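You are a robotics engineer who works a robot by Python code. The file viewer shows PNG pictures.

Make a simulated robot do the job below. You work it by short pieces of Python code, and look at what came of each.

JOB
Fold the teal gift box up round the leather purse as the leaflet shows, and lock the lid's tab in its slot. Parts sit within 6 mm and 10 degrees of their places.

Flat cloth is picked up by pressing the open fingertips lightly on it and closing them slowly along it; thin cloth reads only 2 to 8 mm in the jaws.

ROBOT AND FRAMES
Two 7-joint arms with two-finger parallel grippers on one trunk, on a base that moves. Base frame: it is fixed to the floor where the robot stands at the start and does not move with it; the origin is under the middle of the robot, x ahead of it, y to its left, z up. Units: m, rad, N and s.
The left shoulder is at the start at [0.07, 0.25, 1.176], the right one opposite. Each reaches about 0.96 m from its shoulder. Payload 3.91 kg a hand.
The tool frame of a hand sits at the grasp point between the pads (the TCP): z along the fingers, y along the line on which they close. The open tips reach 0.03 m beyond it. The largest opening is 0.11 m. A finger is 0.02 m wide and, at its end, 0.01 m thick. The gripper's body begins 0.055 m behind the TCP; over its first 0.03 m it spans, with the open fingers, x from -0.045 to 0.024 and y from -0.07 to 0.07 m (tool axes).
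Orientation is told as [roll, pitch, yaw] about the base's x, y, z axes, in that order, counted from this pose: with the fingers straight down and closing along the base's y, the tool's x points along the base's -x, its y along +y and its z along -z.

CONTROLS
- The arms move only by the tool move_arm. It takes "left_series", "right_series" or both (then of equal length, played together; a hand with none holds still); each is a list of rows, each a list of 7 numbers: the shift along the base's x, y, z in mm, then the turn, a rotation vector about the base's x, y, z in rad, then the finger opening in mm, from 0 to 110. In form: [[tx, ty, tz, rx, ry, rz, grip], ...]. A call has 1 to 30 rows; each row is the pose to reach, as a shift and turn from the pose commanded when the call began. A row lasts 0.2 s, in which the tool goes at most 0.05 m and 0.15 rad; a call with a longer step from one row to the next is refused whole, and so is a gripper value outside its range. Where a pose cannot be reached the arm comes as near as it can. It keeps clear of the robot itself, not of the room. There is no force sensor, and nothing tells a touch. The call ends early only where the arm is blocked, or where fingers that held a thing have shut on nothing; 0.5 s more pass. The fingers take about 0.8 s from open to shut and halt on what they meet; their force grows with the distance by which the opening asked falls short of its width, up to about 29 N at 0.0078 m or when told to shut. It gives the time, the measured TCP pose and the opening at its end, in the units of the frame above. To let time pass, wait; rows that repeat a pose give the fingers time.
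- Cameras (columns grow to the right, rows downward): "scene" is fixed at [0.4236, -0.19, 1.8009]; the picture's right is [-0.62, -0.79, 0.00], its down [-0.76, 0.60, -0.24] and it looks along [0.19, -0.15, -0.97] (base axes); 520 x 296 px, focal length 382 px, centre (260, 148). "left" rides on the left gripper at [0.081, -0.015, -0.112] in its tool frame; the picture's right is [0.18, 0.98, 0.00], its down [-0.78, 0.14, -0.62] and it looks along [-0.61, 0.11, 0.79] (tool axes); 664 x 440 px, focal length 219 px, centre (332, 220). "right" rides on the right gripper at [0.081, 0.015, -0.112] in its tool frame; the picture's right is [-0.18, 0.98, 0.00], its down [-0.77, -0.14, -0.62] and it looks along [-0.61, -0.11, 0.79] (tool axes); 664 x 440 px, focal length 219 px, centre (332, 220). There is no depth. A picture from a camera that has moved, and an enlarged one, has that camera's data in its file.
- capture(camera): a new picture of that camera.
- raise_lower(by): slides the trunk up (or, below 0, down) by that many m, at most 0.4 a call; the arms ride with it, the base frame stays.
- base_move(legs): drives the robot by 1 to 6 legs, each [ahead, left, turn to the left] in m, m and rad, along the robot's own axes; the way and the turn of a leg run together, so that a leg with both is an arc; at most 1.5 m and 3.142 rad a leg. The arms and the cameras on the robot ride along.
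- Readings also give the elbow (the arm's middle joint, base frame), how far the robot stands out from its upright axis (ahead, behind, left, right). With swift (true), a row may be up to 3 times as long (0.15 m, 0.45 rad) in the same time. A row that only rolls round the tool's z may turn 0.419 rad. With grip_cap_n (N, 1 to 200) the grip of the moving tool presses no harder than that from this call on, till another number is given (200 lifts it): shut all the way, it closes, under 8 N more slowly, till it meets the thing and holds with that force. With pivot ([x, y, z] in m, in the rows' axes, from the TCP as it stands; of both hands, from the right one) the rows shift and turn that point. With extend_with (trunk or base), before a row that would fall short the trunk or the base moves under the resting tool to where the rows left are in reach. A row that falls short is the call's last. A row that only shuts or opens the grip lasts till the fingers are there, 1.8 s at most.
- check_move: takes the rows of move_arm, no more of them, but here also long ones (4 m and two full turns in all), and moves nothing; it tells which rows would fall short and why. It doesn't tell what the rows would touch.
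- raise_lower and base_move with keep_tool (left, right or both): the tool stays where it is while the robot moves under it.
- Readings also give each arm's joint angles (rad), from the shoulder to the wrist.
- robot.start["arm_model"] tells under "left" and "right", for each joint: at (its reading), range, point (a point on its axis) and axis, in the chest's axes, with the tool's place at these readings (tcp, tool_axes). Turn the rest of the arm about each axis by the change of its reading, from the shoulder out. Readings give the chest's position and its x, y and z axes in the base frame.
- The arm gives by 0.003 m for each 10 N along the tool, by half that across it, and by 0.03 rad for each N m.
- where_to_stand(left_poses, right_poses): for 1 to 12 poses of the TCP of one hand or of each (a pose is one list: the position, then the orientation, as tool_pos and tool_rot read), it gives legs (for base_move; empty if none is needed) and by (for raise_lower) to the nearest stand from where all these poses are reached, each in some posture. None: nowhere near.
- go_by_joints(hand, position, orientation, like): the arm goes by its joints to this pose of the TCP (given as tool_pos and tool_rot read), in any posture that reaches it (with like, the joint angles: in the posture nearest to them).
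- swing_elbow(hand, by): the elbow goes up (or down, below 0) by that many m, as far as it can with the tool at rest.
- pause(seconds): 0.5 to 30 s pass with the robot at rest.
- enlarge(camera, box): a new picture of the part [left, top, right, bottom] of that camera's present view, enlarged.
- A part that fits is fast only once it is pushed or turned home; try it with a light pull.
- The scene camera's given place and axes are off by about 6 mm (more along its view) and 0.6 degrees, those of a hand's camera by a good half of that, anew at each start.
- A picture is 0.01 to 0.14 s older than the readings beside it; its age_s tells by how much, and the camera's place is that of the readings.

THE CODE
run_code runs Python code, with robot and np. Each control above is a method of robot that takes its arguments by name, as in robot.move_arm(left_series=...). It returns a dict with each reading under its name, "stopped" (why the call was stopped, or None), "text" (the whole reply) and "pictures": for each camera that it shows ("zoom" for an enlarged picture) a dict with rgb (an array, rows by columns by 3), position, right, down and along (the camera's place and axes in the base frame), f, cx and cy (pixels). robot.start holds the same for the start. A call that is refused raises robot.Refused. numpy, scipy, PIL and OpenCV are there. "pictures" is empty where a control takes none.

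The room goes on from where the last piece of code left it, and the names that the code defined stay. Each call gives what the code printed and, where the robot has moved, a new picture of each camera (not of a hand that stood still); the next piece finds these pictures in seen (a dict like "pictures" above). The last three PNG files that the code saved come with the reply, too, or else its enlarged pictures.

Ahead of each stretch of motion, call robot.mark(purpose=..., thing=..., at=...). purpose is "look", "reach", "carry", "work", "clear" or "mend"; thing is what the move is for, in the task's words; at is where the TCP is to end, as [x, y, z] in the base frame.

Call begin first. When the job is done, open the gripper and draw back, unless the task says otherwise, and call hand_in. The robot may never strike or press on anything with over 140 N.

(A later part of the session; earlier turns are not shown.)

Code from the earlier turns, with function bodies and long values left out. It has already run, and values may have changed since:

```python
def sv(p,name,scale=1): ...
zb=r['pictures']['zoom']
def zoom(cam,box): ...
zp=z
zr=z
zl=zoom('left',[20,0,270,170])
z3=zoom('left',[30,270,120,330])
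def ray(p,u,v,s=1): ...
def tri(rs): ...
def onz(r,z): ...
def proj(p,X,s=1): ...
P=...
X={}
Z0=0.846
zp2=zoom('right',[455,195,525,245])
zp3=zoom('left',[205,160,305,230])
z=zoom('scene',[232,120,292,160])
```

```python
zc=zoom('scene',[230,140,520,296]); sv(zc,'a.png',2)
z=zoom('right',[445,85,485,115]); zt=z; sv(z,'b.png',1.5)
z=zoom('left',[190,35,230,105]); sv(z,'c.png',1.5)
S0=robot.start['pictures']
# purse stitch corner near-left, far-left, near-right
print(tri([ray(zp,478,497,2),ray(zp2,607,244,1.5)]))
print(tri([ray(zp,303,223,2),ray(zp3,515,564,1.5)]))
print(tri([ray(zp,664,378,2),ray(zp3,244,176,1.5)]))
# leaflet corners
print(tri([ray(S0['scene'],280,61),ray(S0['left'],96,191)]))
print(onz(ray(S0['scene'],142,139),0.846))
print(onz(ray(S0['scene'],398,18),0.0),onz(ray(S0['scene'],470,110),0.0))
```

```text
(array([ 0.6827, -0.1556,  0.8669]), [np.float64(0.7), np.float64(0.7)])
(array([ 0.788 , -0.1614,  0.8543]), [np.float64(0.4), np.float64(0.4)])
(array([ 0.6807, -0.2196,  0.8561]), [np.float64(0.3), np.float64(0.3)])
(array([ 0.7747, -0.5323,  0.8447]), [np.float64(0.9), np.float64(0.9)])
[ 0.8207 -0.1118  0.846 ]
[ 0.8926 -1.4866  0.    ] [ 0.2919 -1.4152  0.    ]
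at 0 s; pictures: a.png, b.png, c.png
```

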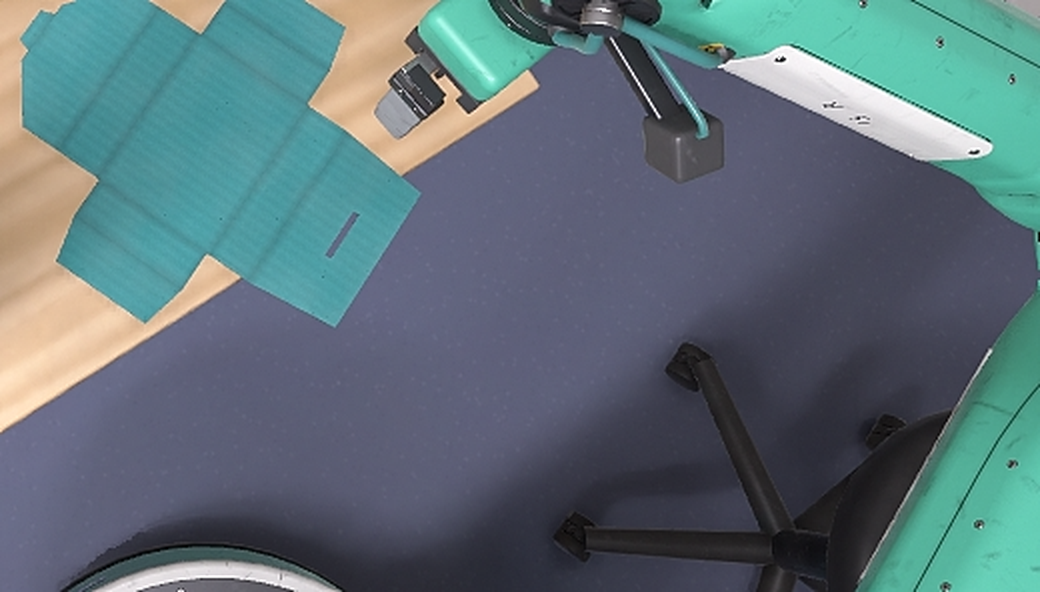

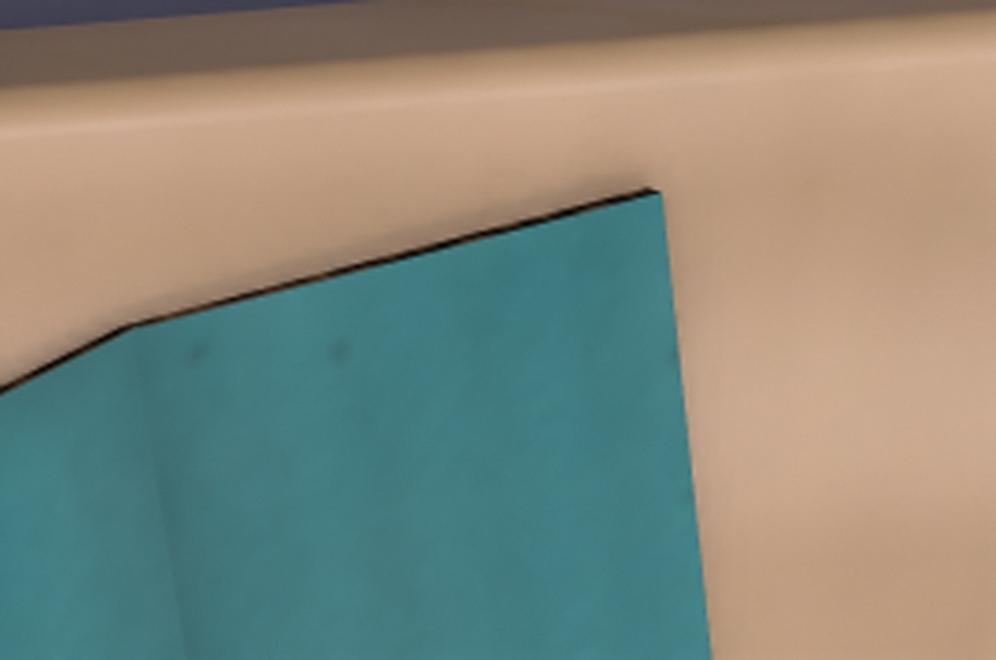

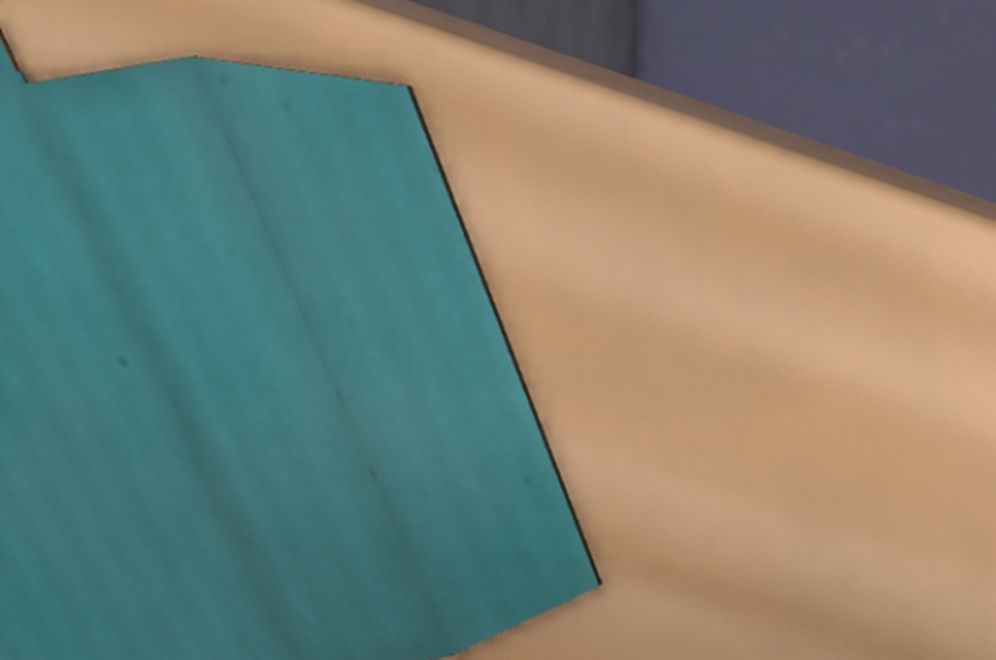

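```python
from scipy.spatial.transform import Rotation as Rot
from scipy.optimize import least_squares
print('chair casters',[onz(ray(zc,*a,2),0.04) for a in [(555,535),(670,355),(880,420)]], 'seat',onz(ray(zc,828,550,2),0.5), 'base rim',[onz(ray(zc,*a,2),0.15) for a in [(200,545),(340,590),(65,590)]])
AM=robot.start['arm_model']
R0=np.diag([-1.,1,-1])
def Rrpy(rpy): return Rot.from_euler('xyz',rpy).as_matrix()@R0
def rpy(R): return Rot.from_matrix(R@R0.T).as_euler('xyz')
def fk(h,q):
    m=AM[h]; R=np.eye(3); t=np.zeros(3); pts=[]; axs=[]
    for i in range(7):
        a=np.array(m['axis'][i]);a/=np.linalg.norm(a); p=np.array(m['point'][i])
        pts.append(R@p+t); axs.append(R@a)
        Ri=Rot.from_rotvec(a*(q[i]-m['at'][i])).as_matrix()
        t=R@(p-Ri@p)+t; R=R@Ri
    return R@np.array(m['tcp'])+t, R@np.array(m['tool_axes']).T, np.array(pts), np.array(axs)
def chest(x,y,hd,z): return np.array([x+0.004,y,z]),Rot.from_euler('z',hd).as_matrix()
def ik(h,p,R,ch,q0,it=80):
    pc=ch[1].T@(np.array(p)-ch[0]); Rc=ch[1].T@R
    rg=np.array(AM[h]['range']); q=np.array(q0,float); mid=rg.mean(1); hw=(rg[:,1]-rg[:,0])/2
    for k in range(it):
        a,B,pts,axs=fk(h,q)
        e=np.r_[pc-a,0.3*Rot.from_matrix(Rc@B.T).as_rotvec()]
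        if np.linalg.norm(e)<1e-4 and k>5: break
        J=np.vstack([np.cross(axs,a-pts).T,0.3*axs.T])
        Ji=J.T@np.linalg.inv(J@J.T+1e-4*np.eye(6))
        g=-((q-mid)/hw)**7*0.1
        dq=Ji@e+(np.eye(7)-Ji@J)@g
        dq*=min(1,0.3/np.abs(dq).max()); q=np.clip(q+dq,rg[:,0]+0.01,rg[:,1]-0.01)
    return q,np.linalg.norm(e),ch[0]+(ch[1]@pts.T).T
for h in ('left','right'):
    ch=(np.array(robot.start['chest position']),np.array(robot.start['chest axes']).T)
    a,B,_,_=fk(h,robot.start[h+'_joint angles']); print(ch[0]+ch[1]@a,rpy(ch[1]@B))
C=np.array([0.5255,-0.354,0.844]); TH=np.radians(17.2)
def B2W(u,v,w): 
    return C+np.array([np.cos(TH)*u-np.sin(TH)*v,np.sin(TH)*u+np.cos(TH)*v,w])/1000
def Rb(): return Rot.from_euler('z',TH).as_matrix()
def W2B(p): return Rb().T@(np.array(p)-C)*1000
def RB(yaw=0,lu=0,lv=0):
    # hand yaw in box frame (deg); lu: top of hand leans to +u; lv: top leans to +v
    return Rb()@Rot.from_euler('y',lu,degrees=True).as_matrix()@Rot.from_euler('x',-lv,degrees=True).as_matrix()@Rot.from_euler('z',yaw,degrees=True).as_matrix()@R0
def track(h,poses,ch,q0,n=8):
    q=np.array(q0); a,B,_,_=fk(h,q); p0=ch[0]+ch[1]@a; Ra=ch[1]@B; out=[]
    for p,R in poses:
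        rv=Rot.from_matrix(R@Ra.T).as_rotvec(); em=0
        for s in np.linspace(0,1,n+1)[1:]:
            q,e,pts=ik(h,p0+(p-p0)*s,Rot.from_rotvec(rv*s).as_matrix()@Ra,ch,q,30); em=max(em,e)
        out.append((q.copy(),em,e,pts[3])); p0,Ra=p,R
    return out
Lp=[(np.array([0.73,-0.191,0.878]),Rrpy([0,0,-0.07])),(B2W(0,0,35),RB(90)),(B2W(0,100,30),RB(90)),(B2W(0,50,55),RB(90,0,25)),(B2W(0,50,55),RB(0,0,25)),(B2W(0,100,30),RB(-90)),(B2W(0,50,55),RB(-90,0,25))]
Rp=[(B2W(0,-100,30),RB(-90)),(B2W(0,-50,55),RB(-90,0,-25)),(B2W(160,0,30),RB(0)),(B2W(-150,0,0),RB(0,-45)),(B2W(0,-100,30),RB(90))]
for st in [(0,0,0,1.176),(0.08,-0.22,0,1.176),(0.08,-0.22,0,1.3),(0.08,-0.22,-0.2,1.3)]:
    print(st)
    for h,pp in (('left',Lp),('right',Rp)):
        for o in track(h,pp,chest(*st),robot.start[h+'_joint angles']): print(' ',h,o[0].round(2),round(o[1],4),round(o[2],4),o[3].round(2))
```

```text
chair casters [array([-0.0312, -0.5269,  0.04  ]), array([ 0.0386, -0.7865,  0.04  ]), array([-0.1795, -0.9374,  0.04  ])] seat [-0.0727 -0.6236  0.5   ] base rim [array([ 0.2384, -0.1792,  0.15  ]), array([ 0.1033, -0.2739,  0.15  ]), array([ 0.2949, -0.0284,  0.15  ])]
[ 0.4957 -0.0179  1.1835] [-0.0004 -0.0036 -0.0002]
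[ 0.4392 -0.4556  1.1194] [-0.0011 -0.0045  0.0034]
(0, 0, 0, 1.176)
  left [ 1.4  -0.39 -1.65  0.04 -1.59  1.43 -2.59] 0.0948 0.0948 [0.44 0.11 1.12]
  left [ 1.5  -0.39 -1.55  0.04 -1.59  1.48 -2.59] 0.7178 0.6584 [0.43 0.08 1.15]
  left [ 1.32 -0.39 -1.68  0.04 -1.7   1.63 -2.73] 0.8031 0.6742 [0.42 0.08 1.09]
  left [ 1.66 -0.39 -1.48  0.04 -1.47  1.84 -2.99] 0.7951 0.7444 [0.43 0.08 1.21]
  left [ 1.69 -0.39 -1.51  0.04 -1.49  1.67 -2.99] 0.692 0.438 [0.43 0.08 1.22]
  left [ 1.26 -0.39 -1.6   0.04 -1.6   1.48 -2.99] 0.4289 0.4289 [0.41 0.08 1.07]
  left [ 1.99 -0.39 -1.48  0.04 -1.51  1.65 -2.99] 0.5939 0.5939 [0.4  0.08 1.33]
  right [ 1.03  1.17 -1.17  1.7  -1.78  1.5  -1.37] 0.0 0.0 [ 0.22 -0.61  1.1 ]
  right [ 1.06  1.19 -1.18  1.64 -1.32  1.45 -1.49] 0.0 0.0 [ 0.22 -0.61  1.1 ]
  right [ 1.34  0.75 -1.5   1.37 -1.72  1.46 -2.82] 0.0 0.0 [ 0.37 -0.51  1.11]
  right [ 1.62  1.77 -2.35  2.36 -2.85  0.46 -2.14] 0.0118 0.0118 [ 0.   -0.64  1.16]
  right [ 1.47  1.19 -1.74  1.71 -1.64  1.32 -2.99] 0.4475 0.4475 [ 0.24 -0.61  1.16]
(0.08, -0.22, 0, 1.176)
  left [ 1.49  0.27 -1.75  1.33 -1.59  1.37 -2.14] 0.0001 0.0 [0.54 0.12 1.14]
  left [ 1.46 -0.   -1.74  1.66 -1.7   1.41  0.41] 0.0 0.0 [0.55 0.01 1.13]
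  left [ 1.49  0.22 -1.8   1.95 -1.74  1.37  0.48] 0.0 0.0 [0.54 0.1  1.14]
  left [ 1.4   0.31 -1.7   2.04 -2.01  1.1   0.53] 0.0 0.0 [0.53 0.14 1.11]
  left [ 1.56  0.28 -1.86  2.04 -1.97  0.94 -0.96] 0.0 0.0 [0.54 0.12 1.17]
  left [ 1.62  0.18 -1.93  1.95 -1.65  1.23 -2.64] 0.0 0.0 [0.55 0.09 1.19]
  left [ 1.58  0.28 -1.88  2.04 -1.96  0.93 -2.52] 0.0 0.0 [0.54 0.12 1.17]
  right [ 1.11  0.93 -1.35  2.09 -1.88  1.57 -0.74] 0.0 0.0 [ 0.38 -0.78  1.07]
  right [ 1.11  0.99 -1.32  2.07 -1.53  1.28 -0.87] 0.0 0.0 [ 0.36 -0.79  1.08]
  right [ 1.39  0.47 -1.62  1.61 -1.73  1.45 -2.3 ] 0.0 0.0 [ 0.51 -0.63  1.11]
  right [ 1.26  0.89 -2.4   2.5  -2.85  1.58 -1.27] 0.2262 0.2262 [ 0.39 -0.77  1.08]
  right [ 1.9   0.78 -2.33  2.09 -1.61  1.01 -2.99] 0.2349 0.2349 [ 0.43 -0.74  1.26]
(0.08, -0.22, 0, 1.3)
  left [ 1.3   0.21 -1.78  1.17 -1.72  1.24 -2.19] 0.0001 0.0 [0.53 0.1  1.19]
  left [ 1.15 -0.   -1.72  1.52 -1.99  1.41  0.32] 0.0 0.0 [0.51 0.01 1.14]
  left [ 1.2   0.22 -1.82  1.8  -2.01  1.35  0.41] 0.0 0.0 [0.52 0.1  1.15]
  left [ 1.12  0.31 -1.73  1.89 -2.25  1.04  0.44] 0.0 0.0 [0.5  0.14 1.13]
  left [ 1.34  0.25 -1.98  1.89 -2.21  0.85 -0.95] 0.0 0.0 [0.53 0.11 1.21]
  left [ 1.44  0.12 -2.09  1.8  -1.84  1.09 -2.63] 0.0 0.0 [0.54 0.06 1.24]
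  left [ 1.39  0.23 -2.02  1.89 -2.2   0.8  -2.48] 0.0 0.0 [0.54 0.11 1.22]
  right [ 0.85  0.86 -1.33  1.94 -2.11  1.44 -0.82] 0.0 0.0 [ 0.36 -0.76  1.12]
  right [ 0.83  0.91 -1.28  1.92 -1.72  1.17 -0.99] 0.0 0.0 [ 0.35 -0.77  1.13]
  right [ 1.18  0.42 -1.63  1.46 -1.9   1.32 -2.35] 0.0 0.0 [ 0.5  -0.61  1.16]
  right [ 0.56  1.   -1.84  2.48 -2.85  1.33 -1.6 ] 0.2649 0.2649 [ 0.27 -0.79  1.1 ]
  right [ 1.8   0.52 -2.56  1.93 -1.7   0.63 -2.99] 0.2011 0.2011 [ 0.5  -0.66  1.37]
(0.08, -0.22, -0.2, 1.3)
  left [ 1.3   0.5  -1.77  1.4  -1.76  1.21 -2.06] 0.0001 0.0 [0.57 0.12 1.2 ]
  left [ 1.13  0.22 -1.68  1.68 -2.02  1.43  0.45] 0.0 0.0 [0.56 0.01 1.13]
  left [ 1.17  0.44 -1.8   1.95 -2.06  1.36  0.53] 0.0 0.0 [0.56 0.1  1.15]
  left [ 1.09  0.53 -1.71  2.03 -2.35  1.06  0.58] 0.0 0.0 [0.54 0.13 1.13]
  left [ 1.31  0.47 -1.96  2.03 -2.34  0.9  -0.81] 0.0 0.0 [0.57 0.11 1.2 ]
  left [ 1.43  0.34 -2.1   1.95 -1.93  1.1  -2.48] 0.0 0.0 [0.59 0.05 1.24]
  left [ 1.32  0.47 -1.97  2.03 -2.34  0.89 -2.37] 0.0 0.0 [0.58 0.1  1.2 ]
  right [ 0.97  0.61 -1.44  1.79 -2.09  1.46 -0.9 ] 0.0 0.0 [ 0.33 -0.74  1.11]
  right [ 0.96  0.66 -1.39  1.77 -1.7   1.24 -1.06] 0.0 0.0 [ 0.32 -0.75  1.12]
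  right [ 1.23  0.14 -1.71  1.25 -1.83  1.3  -2.48] 0.0 0.0 [ 0.46 -0.59  1.17]
  right [ 0.39  0.88 -1.53  2.36 -2.85  1.14 -1.94] 0.2037 0.2037 [ 0.14 -0.79  1.05]
  right [ 1.7   0.35 -2.44  1.79 -1.62  0.74 -2.99] 0.2456 0.2456 [ 0.45 -0.67  1.34]
at 0 s; pictures: none, as the robot has not moved
```

```python
zf1=zoom('right',[170,180,290,280]); sv(zf1,'a.png',1.5)
zf2=zoom('right',[390,155,510,255]); sv(zf2,'b.png',1.5)
zf3=zoom('scene',[325,115,405,180]); sv(zf3,'c.png',2)
zf4=zoom('left',[170,155,290,255]); zf5=zoom('left',[385,180,505,280])
def toolpose(r,h): return np.array(r[h+'_tool_pos']),Rrpy(r[h+'_tool_rot'])
p,R=toolpose(robot.start,'right')
for zz,y in ((zf1,-0.055),(zf2,0.055)):
    for x in (0.01,-0.01):
        for yy in (y,y+np.sign(y)*0.01):
            print(x,yy,proj(zz,p+R@np.array([x,yy,0.03]),1.5))
print(robot.start['right_tool_pos'],robot.start['right_tool_rot'])
```

```text
0.01 -0.055 [667.3135  63.2686]
0.01 -0.065 [583.3316  77.1378]
-0.01 -0.055 [731.9147 206.3715]
-0.01 -0.065 [653.3242 218.3958]
0.01 0.055 [219.4499  62.4404]
0.01 0.065 [318.7314  46.0446]
-0.01 0.055 [213.9857 228.4586]
-0.01 0.065 [305.7816 214.4139]
[0.4438, -0.458, 1.117] [-0.002, 0.0, 0.002]
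at 0 s; pictures: a.png, b.png, c.png
```

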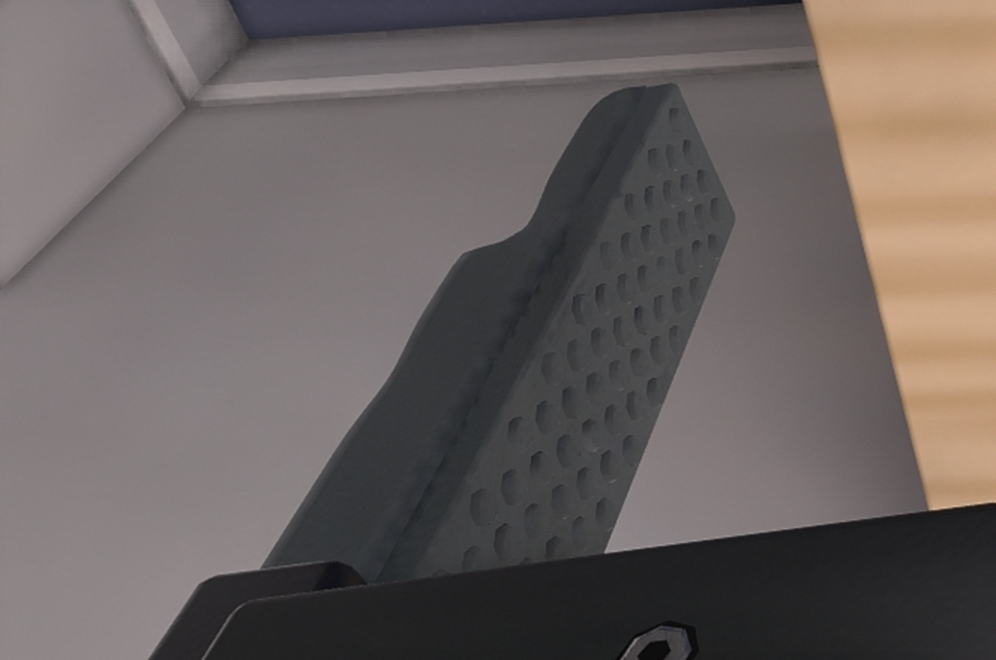

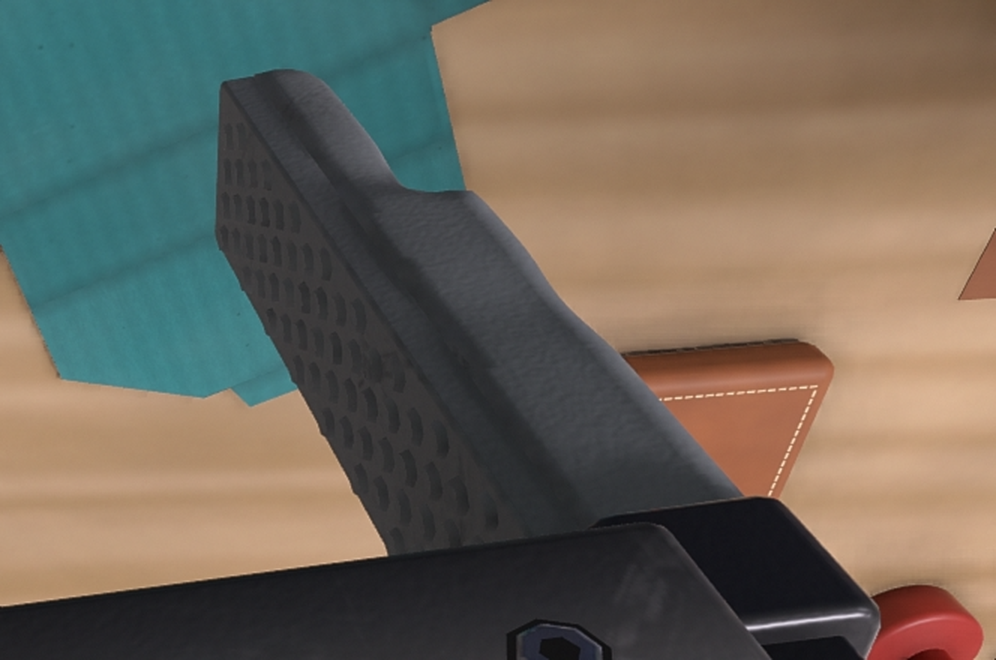

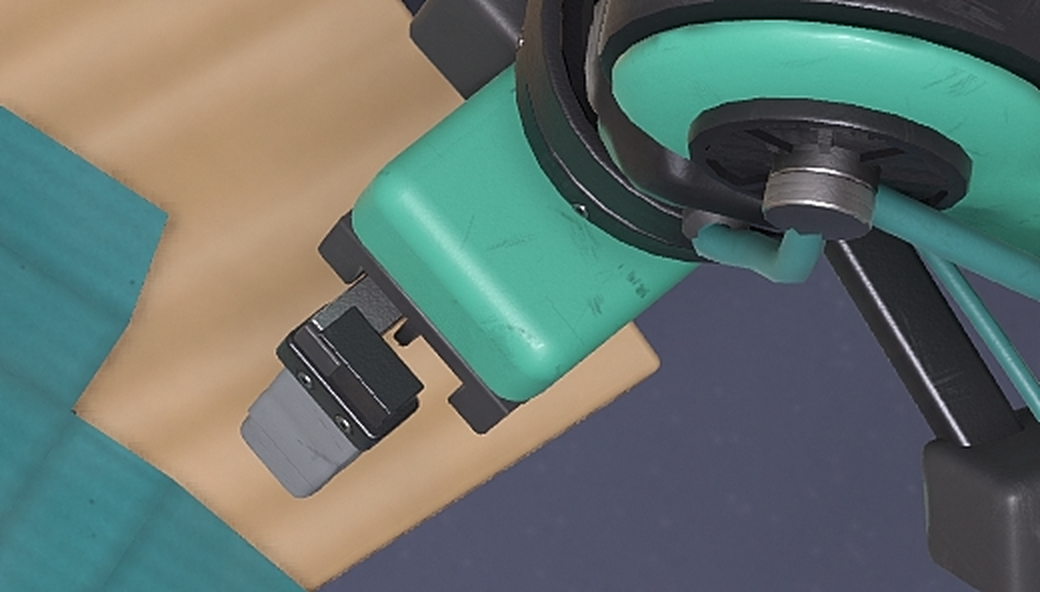

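```python
CMD={}; LAST={}
def sync(r,hands=('left','right')):
    for h in hands:
        p,R=toolpose(r,h); CMD[h]=[p,R,CMD[h][2] if h in CMD else 110.]
def show(r):
    LAST['r']=r
    print('t',r['time_s'],'stopped',r['stopped'])
    for h in ('left','right'):
        p,R=toolpose(r,h)
        print(h,'tipB',W2B(p+R[:,2]*0.03).round(1),'errB',(Rb().T@(p-CMD[h][0])*1000).round(1),'rerr',Rot.from_matrix(R@CMD[h][1].T).as_rotvec().round(3),'open',r[h+'_opening'],'q',r[h+'_joint angles'])
robot.mark(purpose='reach',thing='leather purse',at=[0.7305,-0.191,0.879])
r=robot.base_move(legs=[[0.08,-0.175,-0.1]])
print(r['text']); sync(r); show(r)
```

```text
time_s: 2.0
left_tool_pos: [0.5679, -0.2517, 1.1807]
left_tool_rot: [0.004, 0.001, -0.101]
left_opening: 0.1099
left_joint angles: [1.723, 0.237, -1.229, 1.693, -1.37, 1.923, -1.627]
left_elbow: [0.5598, 0.1001, 1.2406]
right_tool_pos: [0.4646, -0.6808, 1.1153]
right_tool_rot: [0.004, 0.003, -0.102]
right_opening: 0.1102
right_joint angles: [1.114, 1.37, -0.677, 2.021, -1.452, 2.007, -2.505]
right_elbow: [0.1635, -0.8336, 1.1521]
trunk travel left (down, up): [-0.611, 0.329]
robot x, y, heading: [0.0693, -0.1798, -0.1]
stands out: [0.548, 0.29, 0.393, 0.721]
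chest position: [0.0759, -0.1832, 1.1756]
chest axes: [[0.995, -0.1001, -0.0038], [0.1001, 0.995, 0.0027], [0.0035, -0.0031, 1.0]]
t 2.0 stopped None
left tipB [ 70.8  85.3 306.7] errB [0. 0. 0.] rerr [0. 0. 0.] open 0.1099 q [1.723, 0.237, -1.229, 1.693, -1.37, 1.923, -1.627]
right tipB [-154.8 -294.   241.3] errB [0. 0. 0.] rerr [0. 0. 0.] open 0.1102 q [1.114, 1.37, -0.677, 2.021, -1.452, 2.007, -2.505]
at 2 s; pictures: scene, right, left
```

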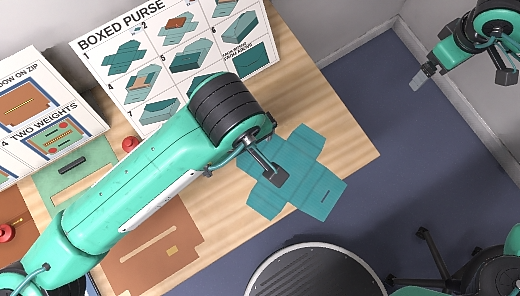

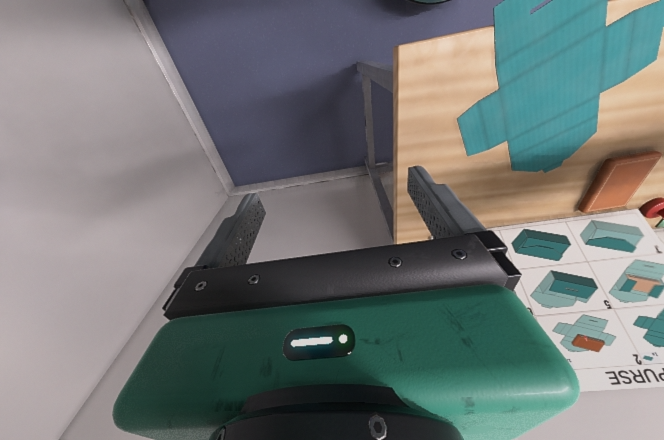

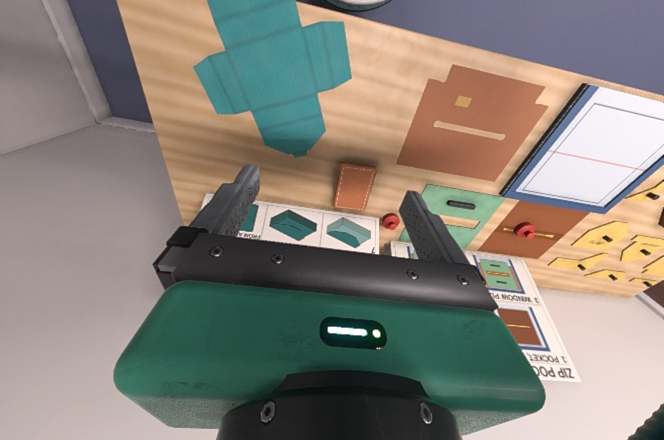

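```python
zl2=zoom('left',[160,0,400,165]); zr2=zoom('right',[424,0,664,180]); zlp=zoom('left',[310,150,400,220]); zrp=zoom('right',[570,140,664,220])
VIEWS=[('scene',zb,None),('left',zl,toolpose(robot.start,'left')),('right',zr,toolpose(robot.start,'right')),('left',zl2,toolpose(r,'left')),('right',zr2,toolpose(r,'right'))]
r_base=r
sv(zl2,'a.png',1.5); sv(zlp,'b.png',1.5); sv(zrp,'c.png',1.5)
```

```text
at 2 s; pictures: a.png, b.png, c.png
```

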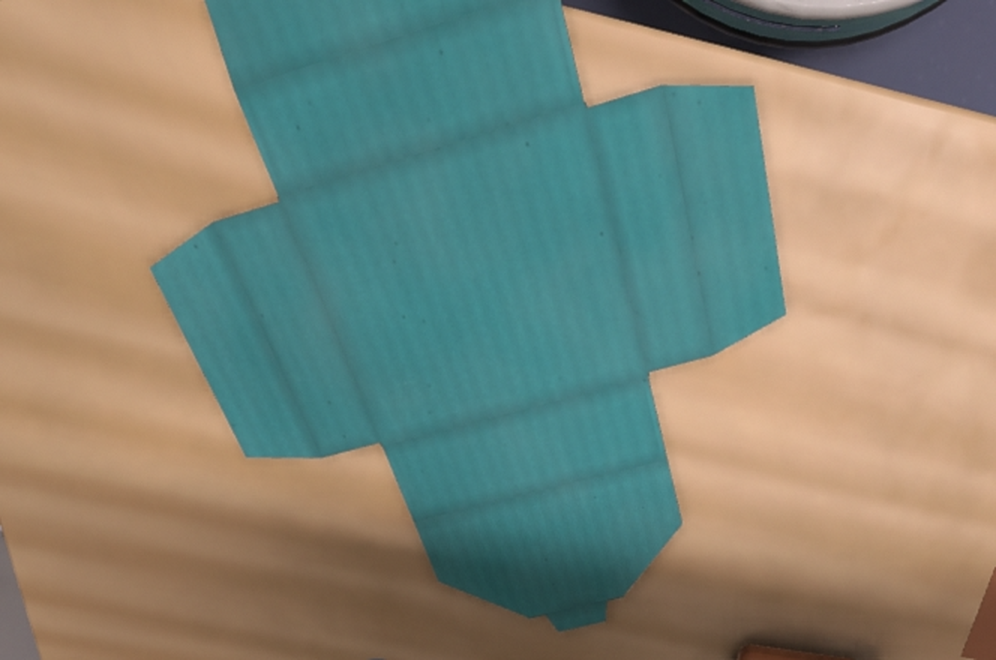

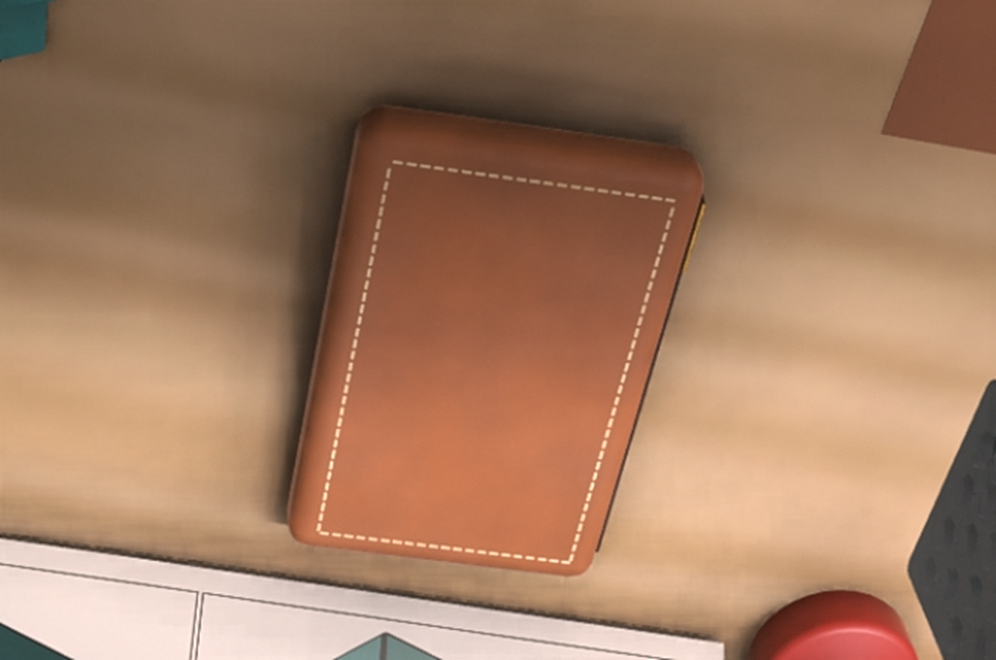

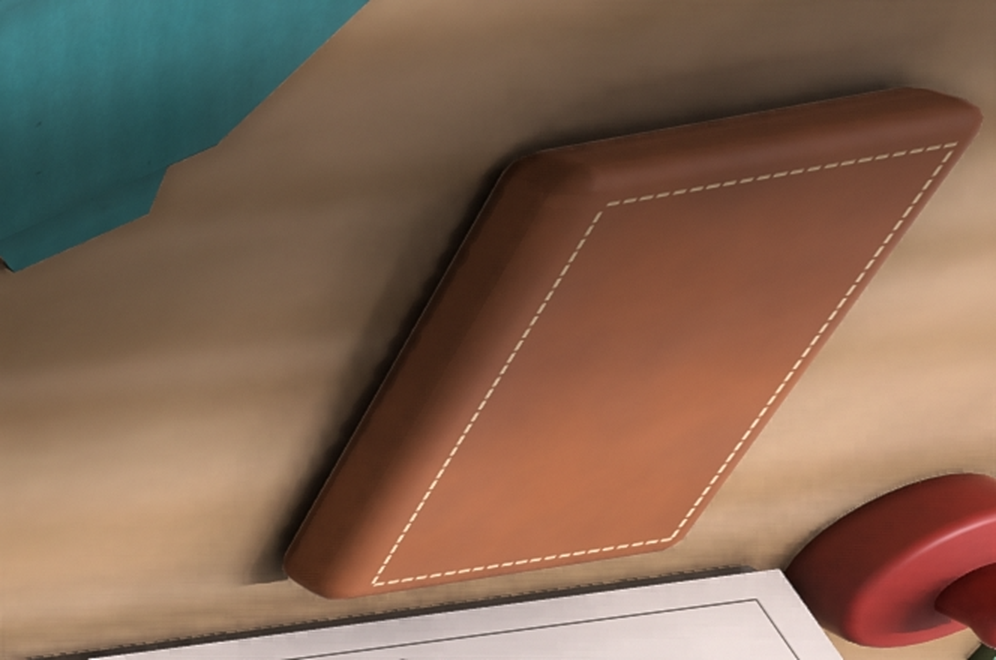

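```python
PS={'NR':[(zp,664,378,2),(zlp,390,162,1.5),(zrp,604,205,1.5)],'NL':[(zp,478,497,2),(zlp,675,200,1.5),(zrp,956,144,1.5)],'FL':[(zp,303,223,2),(zlp,571,563,1.5),(zrp,672,540,1.5)],'FR':[(zp,489,108,2),(zlp,319,533,1.5),(zrp,373,585,1.5)]}
for k,v in PS.items(): print(k,tri([ray(*a) for a in v]), tri([ray(*a) for a in v[1:]]))
def smooth(t): return t*t*(3-2*t)
def lerp(a,b,s):
    rv=Rot.from_matrix(b[1]@a[1].T).as_rotvec()
    return [np.array(a[0])+(np.array(b[0])-np.array(a[0]))*s,Rot.from_rotvec(rv*s).as_matrix()@a[1],a[2]+(b[2]-a[2])*s]
def seg(a,b,n,ease=True):
    return [lerp(a,b,(0.5*smooth(s)+0.5*s) if ease else s) for s in np.linspace(0,1,n+1)[1:]]
def rows(h,L):
    p0,Ra,_=CMD[h]
    return [[*map(float,(np.array(p)-p0)*1000),*map(float,Rot.from_matrix(R@Ra.T).as_rotvec()),float(np.clip(g,0,110))] for p,R,g in L]
def go(left=None,right=None,check=False,**kw):
    a={}
    if left and right:
        n=max(len(left),len(right)); left=left+[left[-1]]*(n-len(left)); right=right+[right[-1]]*(n-len(right))
    if left: a['left_series']=rows('left',left)
    if right: a['right_series']=rows('right',right)
    if check: 
        print(robot.check_move(**a)['text']); return
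    r=robot.move_arm(**a,**kw)
    if left: CMD['left']=[np.array(left[-1][0]),left[-1][1],left[-1][2]]
    if right: CMD['right']=[np.array(right[-1][0]),right[-1][1],right[-1][2]]
    show(r)
    if r['stopped'] or 'short' in r['text']: print(r['text'])
    return r
PC=np.mean([tri([ray(*a) for a in v])[0] for v in PS.values()],0); print(PC)
Rpick=Rrpy([0,0,np.radians(-4)])
pre=[np.array([PC[0]-0.012,PC[1],0.945]),Rpick,108]
robot.mark(purpose='reach',thing='leather purse',at=[float(PC[0]),float(PC[1]),0.879])
r=go(left=seg(CMD['left'],pre,9))
```

```text
NR (array([ 0.6797, -0.218 ,  0.862 ]), [np.float64(1.8), np.float64(2.4), np.float64(1.5)]) (array([ 0.6816, -0.2156,  0.8594]), [np.float64(1.3), np.float64(1.3)])
NL (array([ 0.684 , -0.1532,  0.8622]), [np.float64(1.9), np.float64(2.9), np.float64(1.7)]) (array([ 0.6864, -0.1499,  0.8588]), [np.float64(1.5), np.float64(1.5)])
FL (array([ 0.7854, -0.1602,  0.8623]), [np.float64(1.9), np.float64(3.1), np.float64(2.0)]) (array([ 0.7888, -0.1569,  0.8589]), [np.float64(1.8), np.float64(1.8)])
FR (array([ 0.7806, -0.2253,  0.8625]), [np.float64(2.1), np.float64(3.0), np.float64(1.8)]) (array([ 0.7837, -0.2225,  0.8594]), [np.float64(1.6), np.float64(1.6)])
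[ 0.7324 -0.1892  0.8622]
t 4.2 stopped None
left tipB [232.6 102.9  72.3] errB [-2.4  3.   1.3] rerr [0.002 0.002 0.003] open 0.1099 q [1.517, 0.368, -1.588, 1.449, -1.618, 1.525, -2.026]
right tipB [-152.5 -294.   242.2] errB [2.3 0.1 0.9] rerr [-0.001 -0.001  0.002] open 0.1102 q [1.112, 1.374, -0.677, 2.021, -1.452, 2.005, -2.508]
at 4 s; pictures: scene, left
```

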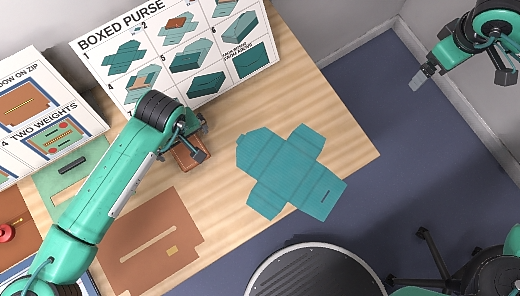

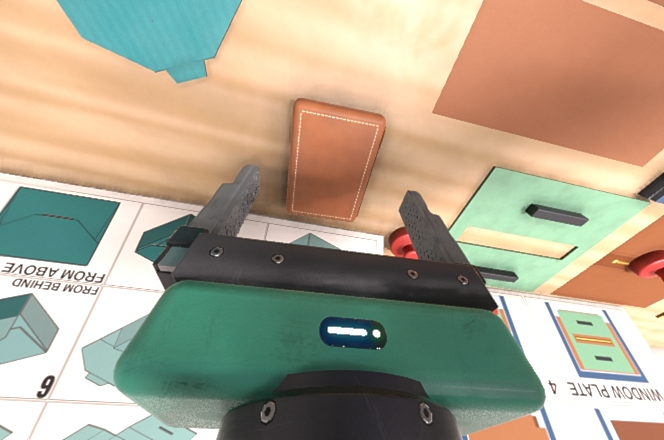

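```python
r_pre=r
zlp2=zoom('left',[240,85,440,230]); sv(zlp2,'a.png',1.5)
zl3=zoom('left',[50,0,260,110]); sv(zl3,'b.png',1.5)
zfl=zoom('left',[225,150,435,230]); sv(zfl,'c.png',2)
rr=robot.capture(camera='left'); print(rr['text']); print(rr.keys()); print(zlp2['position'],seen['left']['position'],rr['pictures']['left']['position'])
print(zl2['position'],r_base['pictures']['left']['position'] if r_base['pictures'] else None)
p,R=toolpose(r_base,'left'); print(p+R@np.array([0.081,-0.015,-0.112]))
p,R=toolpose(r,'left'); print(p+R@np.array([0.081,-0.015,-0.112]))
```

```text
taken
dict_keys(['stopped', 'text', 'taken', 'pictures'])
[ 0.6379 -0.1958  1.0567] [ 0.6379 -0.1958  1.0567] [ 0.6379 -0.1958  1.0567]
[ 0.4858 -0.2578  1.2935] None
[ 0.4859 -0.2589  1.2927]
[ 0.6357 -0.1968  1.0584]
at 4 s; pictures: a.png, b.png, c.png
```

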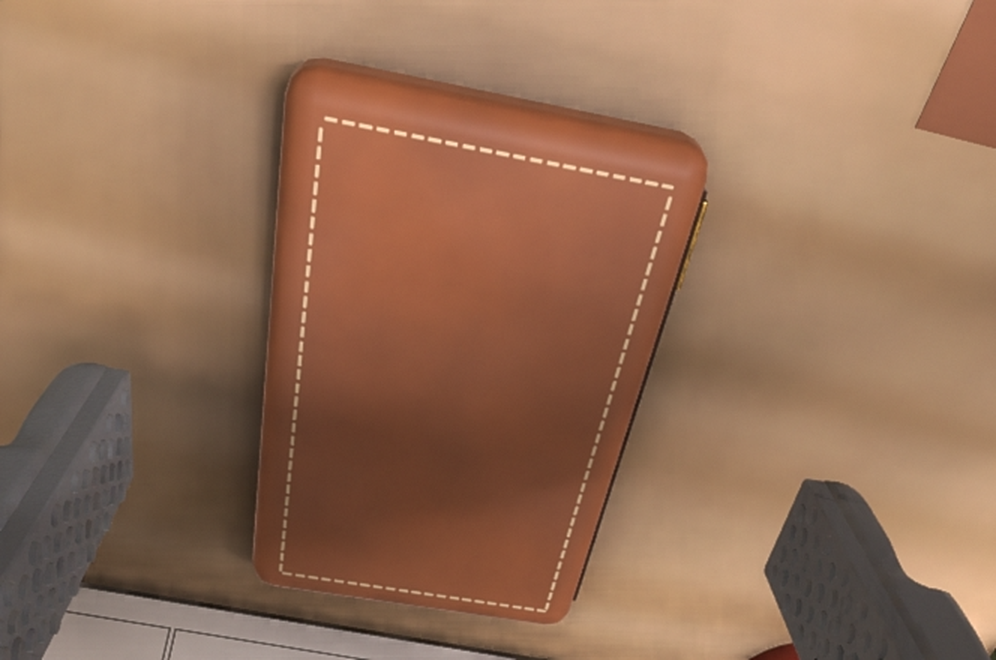

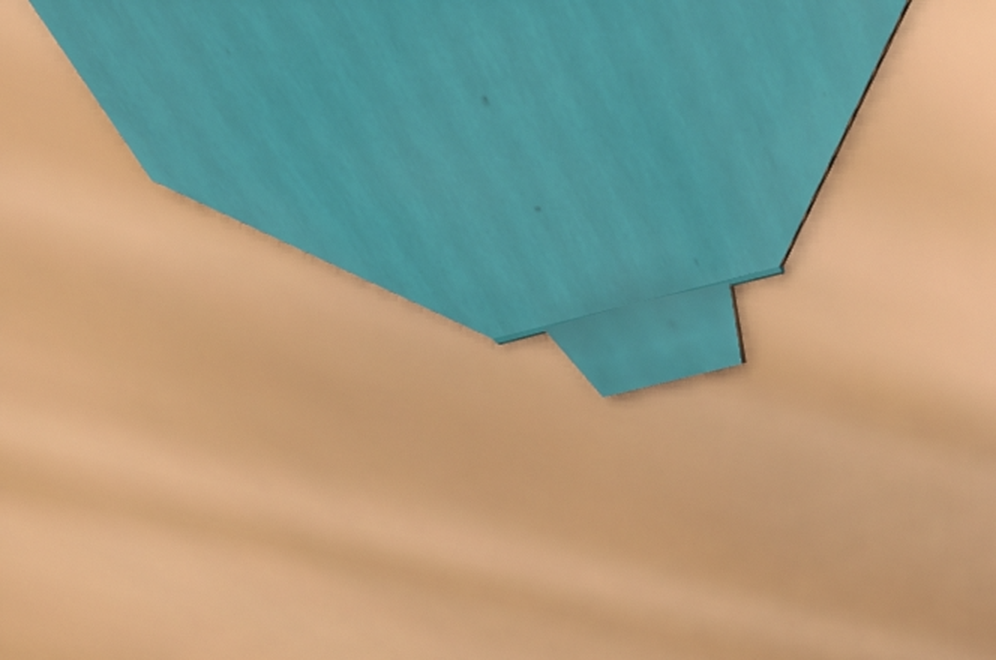

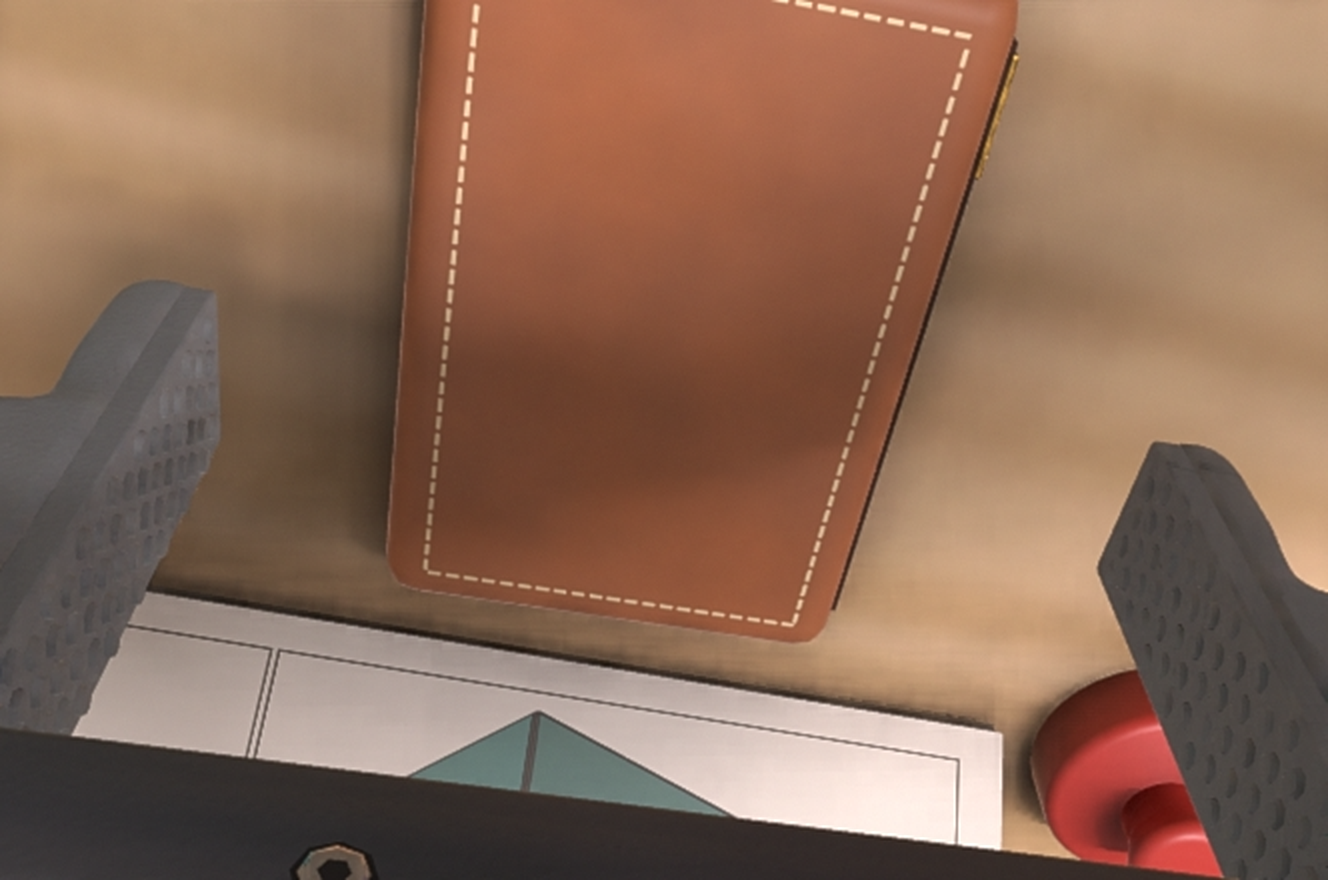

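```python
def camR(p): 
    M=np.array([p['right'],p['down'],p['along']]).T; U,_,Vt=np.linalg.svd(M); return U@Vt
CT={}
for h in ('left','right'):
    p,R=toolpose(robot.start,h); c=S0[h]; CT[h]=(R.T@(c['position']-p),R.T@camR(c))
print(CT)
def tool_from_pic(h,c):
    R=camR(c)@CT[h][1].T; return c['position']-R@CT[h][0],R
OBS=[]  # cam, viewid, pic, name, u, v
def add(cam,vid,pic,s,d):
    for k,(u,v) in d.items(): OBS.append((cam,vid,pic,k,u/s,v/s))
good=['baseFR','baseFL','baseBL','baseBR','RflapF','RflapB','LflapF','LflapB','frontR','frontL','lidR','lidL','tabR','tabL','slot1','slot2','slot3','slot4']
add('scene','s',zb,2.2,{k:P[k][0] for k in good})
add('left','l0',zl,1.7,{k:P[k][1] for k in good if P[k][1]})
add('right','r0',zr,1.7,{k:P[k][2] for k in good if P[k][2]})
add('left','l1',zl2,1.5,{'baseFR':(278,203),'baseFL':(587,107),'baseBL':(649,373),'baseBR':(381,443),'RflapF':(150,268),'RflapB':(245,457),'LflapF':(753,86),'LflapB':(786,315),'lidR':(439,581),'lidL':(682,524),'tabR':(558,632),'tabL':(606,621)})
for k,v in PS.items():
    for (cam,vid),a in zip((('scene','s'),('left','l1'),('right','r1')),v): add(cam,vid,a[0],a[3],{k:a[1:3]})
add('right','r0',zp2,1.5,{'NL':(607,244),'leather':(889,72)}); add('left','l0',zp3,1.5,{'FL':(515,564),'NR':(244,176),'leather':(758,188)})
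add('left','l1',zlp,1.5,{'leather':(882,133)})
add('right','r1',zrp,1.5,{'tabL':(151,213),'tabR':(14,272)})
add('left','l2',zlp2,1.5,{'NR':(321,118),'NL':(673,187),'FL':(547,610),'FR':(281,573),'leather':(916,127)})
add('left','l2',zl3,1.5,{'lidR':(152,179),'tabR':(603,397),'tabL':(742,362)})
FING={'left':[(zfl,2,(216,290),(1,-1)),(zfl,2,(220,440),(-1,-1)),(zfl,2,(1153,442),(1,1)),(zfl,2,(1098,568),(-1,1))],
      'right':[(zf1,1.5,(676,83),(1,-1)),(zf1,1.5,(736,217),(-1,-1)),(zf2,1.5,(221,81),(1,1)),(zf2,1.5,(215,238),(-1,1))]}
def ba():
    names=sorted({o[3] for o in OBS}); vids=sorted({o[1] for o in OBS}); cams=['scene','left','right']
    X0=np.array([tri([ray(o[2],o[4],o[5]) for o in OBS if o[3]==k])[0] for k in names])
    def unpack(x):
        return x[:18].reshape(3,6),x[18:18+6*len(vids)].reshape(-1,6),x[18+6*len(vids):-2].reshape(-1,3),x[-2:]
    cr=[camR(o[2]) for o in OBS]
    def res(x):
        cc,vv,XX,fg=unpack(x); out=[]
        Rc=[Rot.from_rotvec(c[3:]).as_matrix() for c in cc]; Rv=[Rot.from_rotvec(c[3:]).as_matrix() for c in vv]
        for (cam,vid,pic,k,u,v),Rp_ in zip(OBS,cr):
            i=cams.index(cam); j=vids.index(vid)
            d=Rc[i].T@(Rv[j].T@(Rp_.T@(XX[names.index(k)]-pic['position'])-vv[j,:3])-cc[i,:3])
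            out+= [(pic['cx']+pic['f']*d[0]/d[2]-u)/0.7,(pic['cy']+pic['f']*d[1]/d[2]-v)/0.7]
        for h in FING:
            i=cams.index(h)
            for pic,s,(u,v),(sx,sy) in FING[h]:
                d=Rc[i].T@(CT[h][1].T@(np.array([sx*fg[0],sy*0.055,fg[1]])-CT[h][0])-cc[i,:3])
                out+= [(pic['cx']+pic['f']*d[0]/d[2]-u/s)/1.5,(pic['cy']+pic['f']*d[1]/d[2]-v/s)/1.5]
        out+=list(cc[0,:3]/0.006)+list(cc[0,3:]/0.008)
        for i in (1,2): out+=list(cc[i,:3]/0.003)+list(cc[i,3:]/0.005)
        out+=list((vv[:,:3]/0.0006).ravel())+list((vv[:,3:]/0.0015).ravel())+[(fg[0]-0.0095)/0.001,(fg[1]-0.03)/0.0005]
        zs=np.array([XX[names.index(k)][2] for k in good]); out+=list((zs-zs.mean())/0.0004)
        return np.array(out)
    s=least_squares(res,np.r_[np.zeros(18+6*len(vids)),X0.ravel(),0.0095,0.03],loss='soft_l1',x_scale=0.001)
    cc,vv,XX,fg=unpack(s.x); cov=np.sqrt(np.diag(np.linalg.inv(s.jac.T@s.jac)))
    print('rms',np.sqrt(np.mean(s.fun**2)),'fg',fg); print(cc*1000); print(unpack(cov)[0]*1000); print(dict(zip(vids,(vv*1000).round(1))))
    print(unpack(cov)[2][:3]*1000)
    return dict(zip(cams,cc)),dict(zip(names,XX))
CAL,XW=ba()
for k,v in XW.items(): print(k,v)
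```

```text
{'left': (array([ 0.0815, -0.0154, -0.1118]), array([[ 0.176 , -0.7763, -0.6053],
       [ 0.9844,  0.1385,  0.1086],
       [-0.0004, -0.6149,  0.7886]])), 'right': (array([ 0.0804,  0.0149, -0.1117]), array([[-0.1782, -0.7767, -0.6041],
       [ 0.984 , -0.1411, -0.1087],
       [-0.0008, -0.6138,  0.7894]]))}
rms 0.47514009543231106 fg [0.0095 0.0301]
[[-1.4772  2.7574 -2.7067 -0.0114 -0.5226  3.5891]
 [-0.4759  0.5006 -3.0039 -2.082  -0.8074  2.7103]
 [-1.3178 -0.2387 -0.5227  7.8209  4.5198  2.4745]]
[[4.1635 4.6529 1.6411 4.8373 4.3653 2.3801]
 [0.4497 0.5931 0.6536 2.8581 2.2554 1.7092]
 [0.4019 0.6134 0.5356 3.1464 2.0707 1.5786]]
{'l0': array([ 0.4,  0.6, -0.2, -1.6,  2.3,  0.1]), 'l1': array([-0.2, -0.4, -0. ,  1.3, -1.1,  0.4]), 'l2': array([-0.4, -0.7, -0. ,  0.3, -0.8, -0.2]), 'r0': array([ 0.4,  0.2,  0.2,  0.2,  0.7, -0. ]), 'r1': array([-0. ,  0.2,  0.1, -0.3,  0.1,  0.1]), 's': array([-0. ,  0. , -0. , -0. , -0. ,  0.1])}
[[1.0499 0.7169 1.2588]
 [0.9843 0.694  1.1975]
 [0.8047 0.6647 1.0795]]
FL [ 0.7842 -0.1588  0.8636]
FR [ 0.7793 -0.2241  0.8638]
LflapB [ 0.5219 -0.2185  0.8475]
LflapF [ 0.4503 -0.2404  0.8472]
NL [ 0.6829 -0.1514  0.8636]
NR [ 0.6782 -0.2167  0.8638]
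RflapB [ 0.5972 -0.4639  0.8475]
RflapF [ 0.5255 -0.486   0.8474]
baseBL [ 0.5486 -0.2765  0.8473]
baseBR [ 0.5866 -0.4003  0.8475]
baseFL [ 0.461  -0.3036  0.8473]
baseFR [ 0.4992 -0.428   0.8474]
frontL [ 0.368  -0.3411  0.8475]
frontR [ 0.401  -0.4488  0.8474]
leather [ 0.6711 -0.1025  0.8456]
lidL [ 0.6123 -0.2581  0.8474]
lidR [ 0.6495 -0.3805  0.8475]
slot1 [ 0.4208 -0.4033  0.8475]
slot2 [ 0.4164 -0.4045  0.8475]
slot3 [ 0.4056 -0.3691  0.8475]
slot4 [ 0.4102 -0.3679  0.8475]
tabL [ 0.6643 -0.295   0.8477]
tabR [ 0.6722 -0.3202  0.8475]
at 4 s; pictures: none, as the robot has not moved
```

```python
def fix(cam,p):
    q=dict(p); Rp_=camR(p); c=CAL[cam]
    q['position']=p['position']+Rp_@c[:3]; Rn=Rp_@Rot.from_rotvec(c[3:]).as_matrix()
    q['right'],q['down'],q['along']=Rn.T; q['raw']=p
    return q
def Z(cam,box): return fix(cam,zoom(cam,box))
def now(h):
    return tool_from_pic(h,robot.capture(camera=h)['pictures'][h])
def state():
    for h in ('left','right'):
        p,R=now(h); print(h,'settled tipB',W2B(p+R[:,2]*0.03).round(1),'errB',(Rb().T@(p-CMD[h][0])*1000).round(1),'rerrB',(Rb().T@Rot.from_matrix(R@CMD[h][1].T).as_rotvec()).round(3))
C=np.array([0.5238,-0.3521,0.8457]); TH=np.radians(17.1)
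state()
PC=np.mean([XW[k] for k in ('FL','FR','NL','NR')],0)
p,R=now('left'); CMD['left'][0]=CMD['left'][0]+0.7*(p-CMD['left'][0])
Rpick=Rrpy([0,0,np.radians(-4.2)])
g=[np.array([PC[0],PC[1],0.8795]),Rpick,100]
robot.mark(purpose='reach',thing='leather purse',at=[float(PC[0]),float(PC[1]),0.8795])
r=go(left=seg(CMD['left'],g,5)+[[g[0],g[1],60]],grip_cap_n=15)
state()
```

```text
left settled tipB [236.6 101.7  69.1] errB [ 0.8  3.7 -0.2] rerrB [0.003 0.001 0.004]
right settled tipB [-152.6 -297.5  240. ] errB [ 0.6 -0.7  0.4] rerrB [-0.005 -0.002  0.002]
t 10.3 stopped None
left tipB [247.4  99.8  20.8] errB [ 0.3  2.6 17. ] rerr [ 0.041 -0.009  0.008] open 0.0727 q [1.459, 0.326, -1.634, 1.358, -1.679, 1.485, -2.065]
right tipB [-151.6 -295.7  240.5] errB [1.6 1.1 0.9] rerr [-0.004 -0.003  0.003] open 0.1102 q [1.112, 1.368, -0.679, 2.016, -1.457, 2.007, -2.51]
left settled tipB [248.  100.3  21.3] errB [ 1.   3.2 17.5] rerrB [ 0.036 -0.02   0.012]
right settled tipB [-153.3 -296.2  241.1] errB [-0.2  0.6  1.5] rerrB [-0.005 -0.003  0.003]
at 11 s; pictures: scene, left
```

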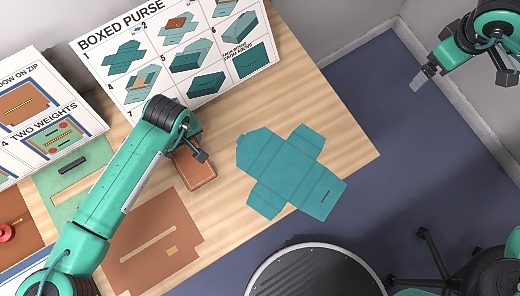

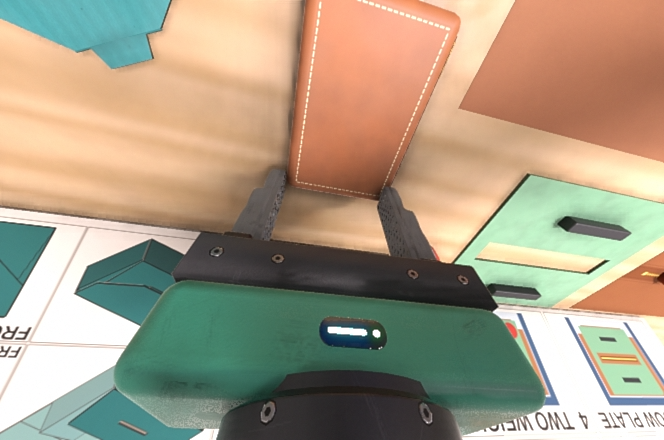

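```python
print(r['text'])
z1=Z('left',[220,120,440,270]); sv(z1,'a.png',1.5)
z2=Z('scene',[110,90,250,210]); sv(z2,'b.png',2)
z3=Z('right',[544,100,664,230]); sv(z3,'c.png',1.5)
```

```text
time_s: 10.3
left_tool_pos: [0.7307, -0.1852, 0.8965]
left_tool_rot: [0.042, -0.006, -0.065]
left_opening: 0.0727
left_joint angles: [1.459, 0.326, -1.634, 1.358, -1.679, 1.485, -2.065]
left_elbow: [0.5545, 0.1347, 1.1325]
right_tool_pos: [0.4658, -0.6793, 1.1162]
right_tool_rot: [0.0, 0.0, -0.099]
right_opening: 0.1102
right_joint angles: [1.112, 1.368, -0.679, 2.016, -1.457, 2.007, -2.51]
right_elbow: [0.1661, -0.8318, 1.1529]
left joints allow a turn about the tool's z of: [0.873, -5.061]
trunk travel left (down, up): [-0.611, 0.329]
robot x, y, heading: [0.0693, -0.1795, -0.1]
stands out: [0.71, 0.29, 0.432, 0.719]
chest position: [0.0717, -0.1803, 1.1762]
chest axes: [[0.995, -0.0997, -0.0003], [0.0997, 0.995, 0.0009], [0.0002, -0.0009, 1.0]]
at 15 s; pictures: a.png, b.png, c.png
```

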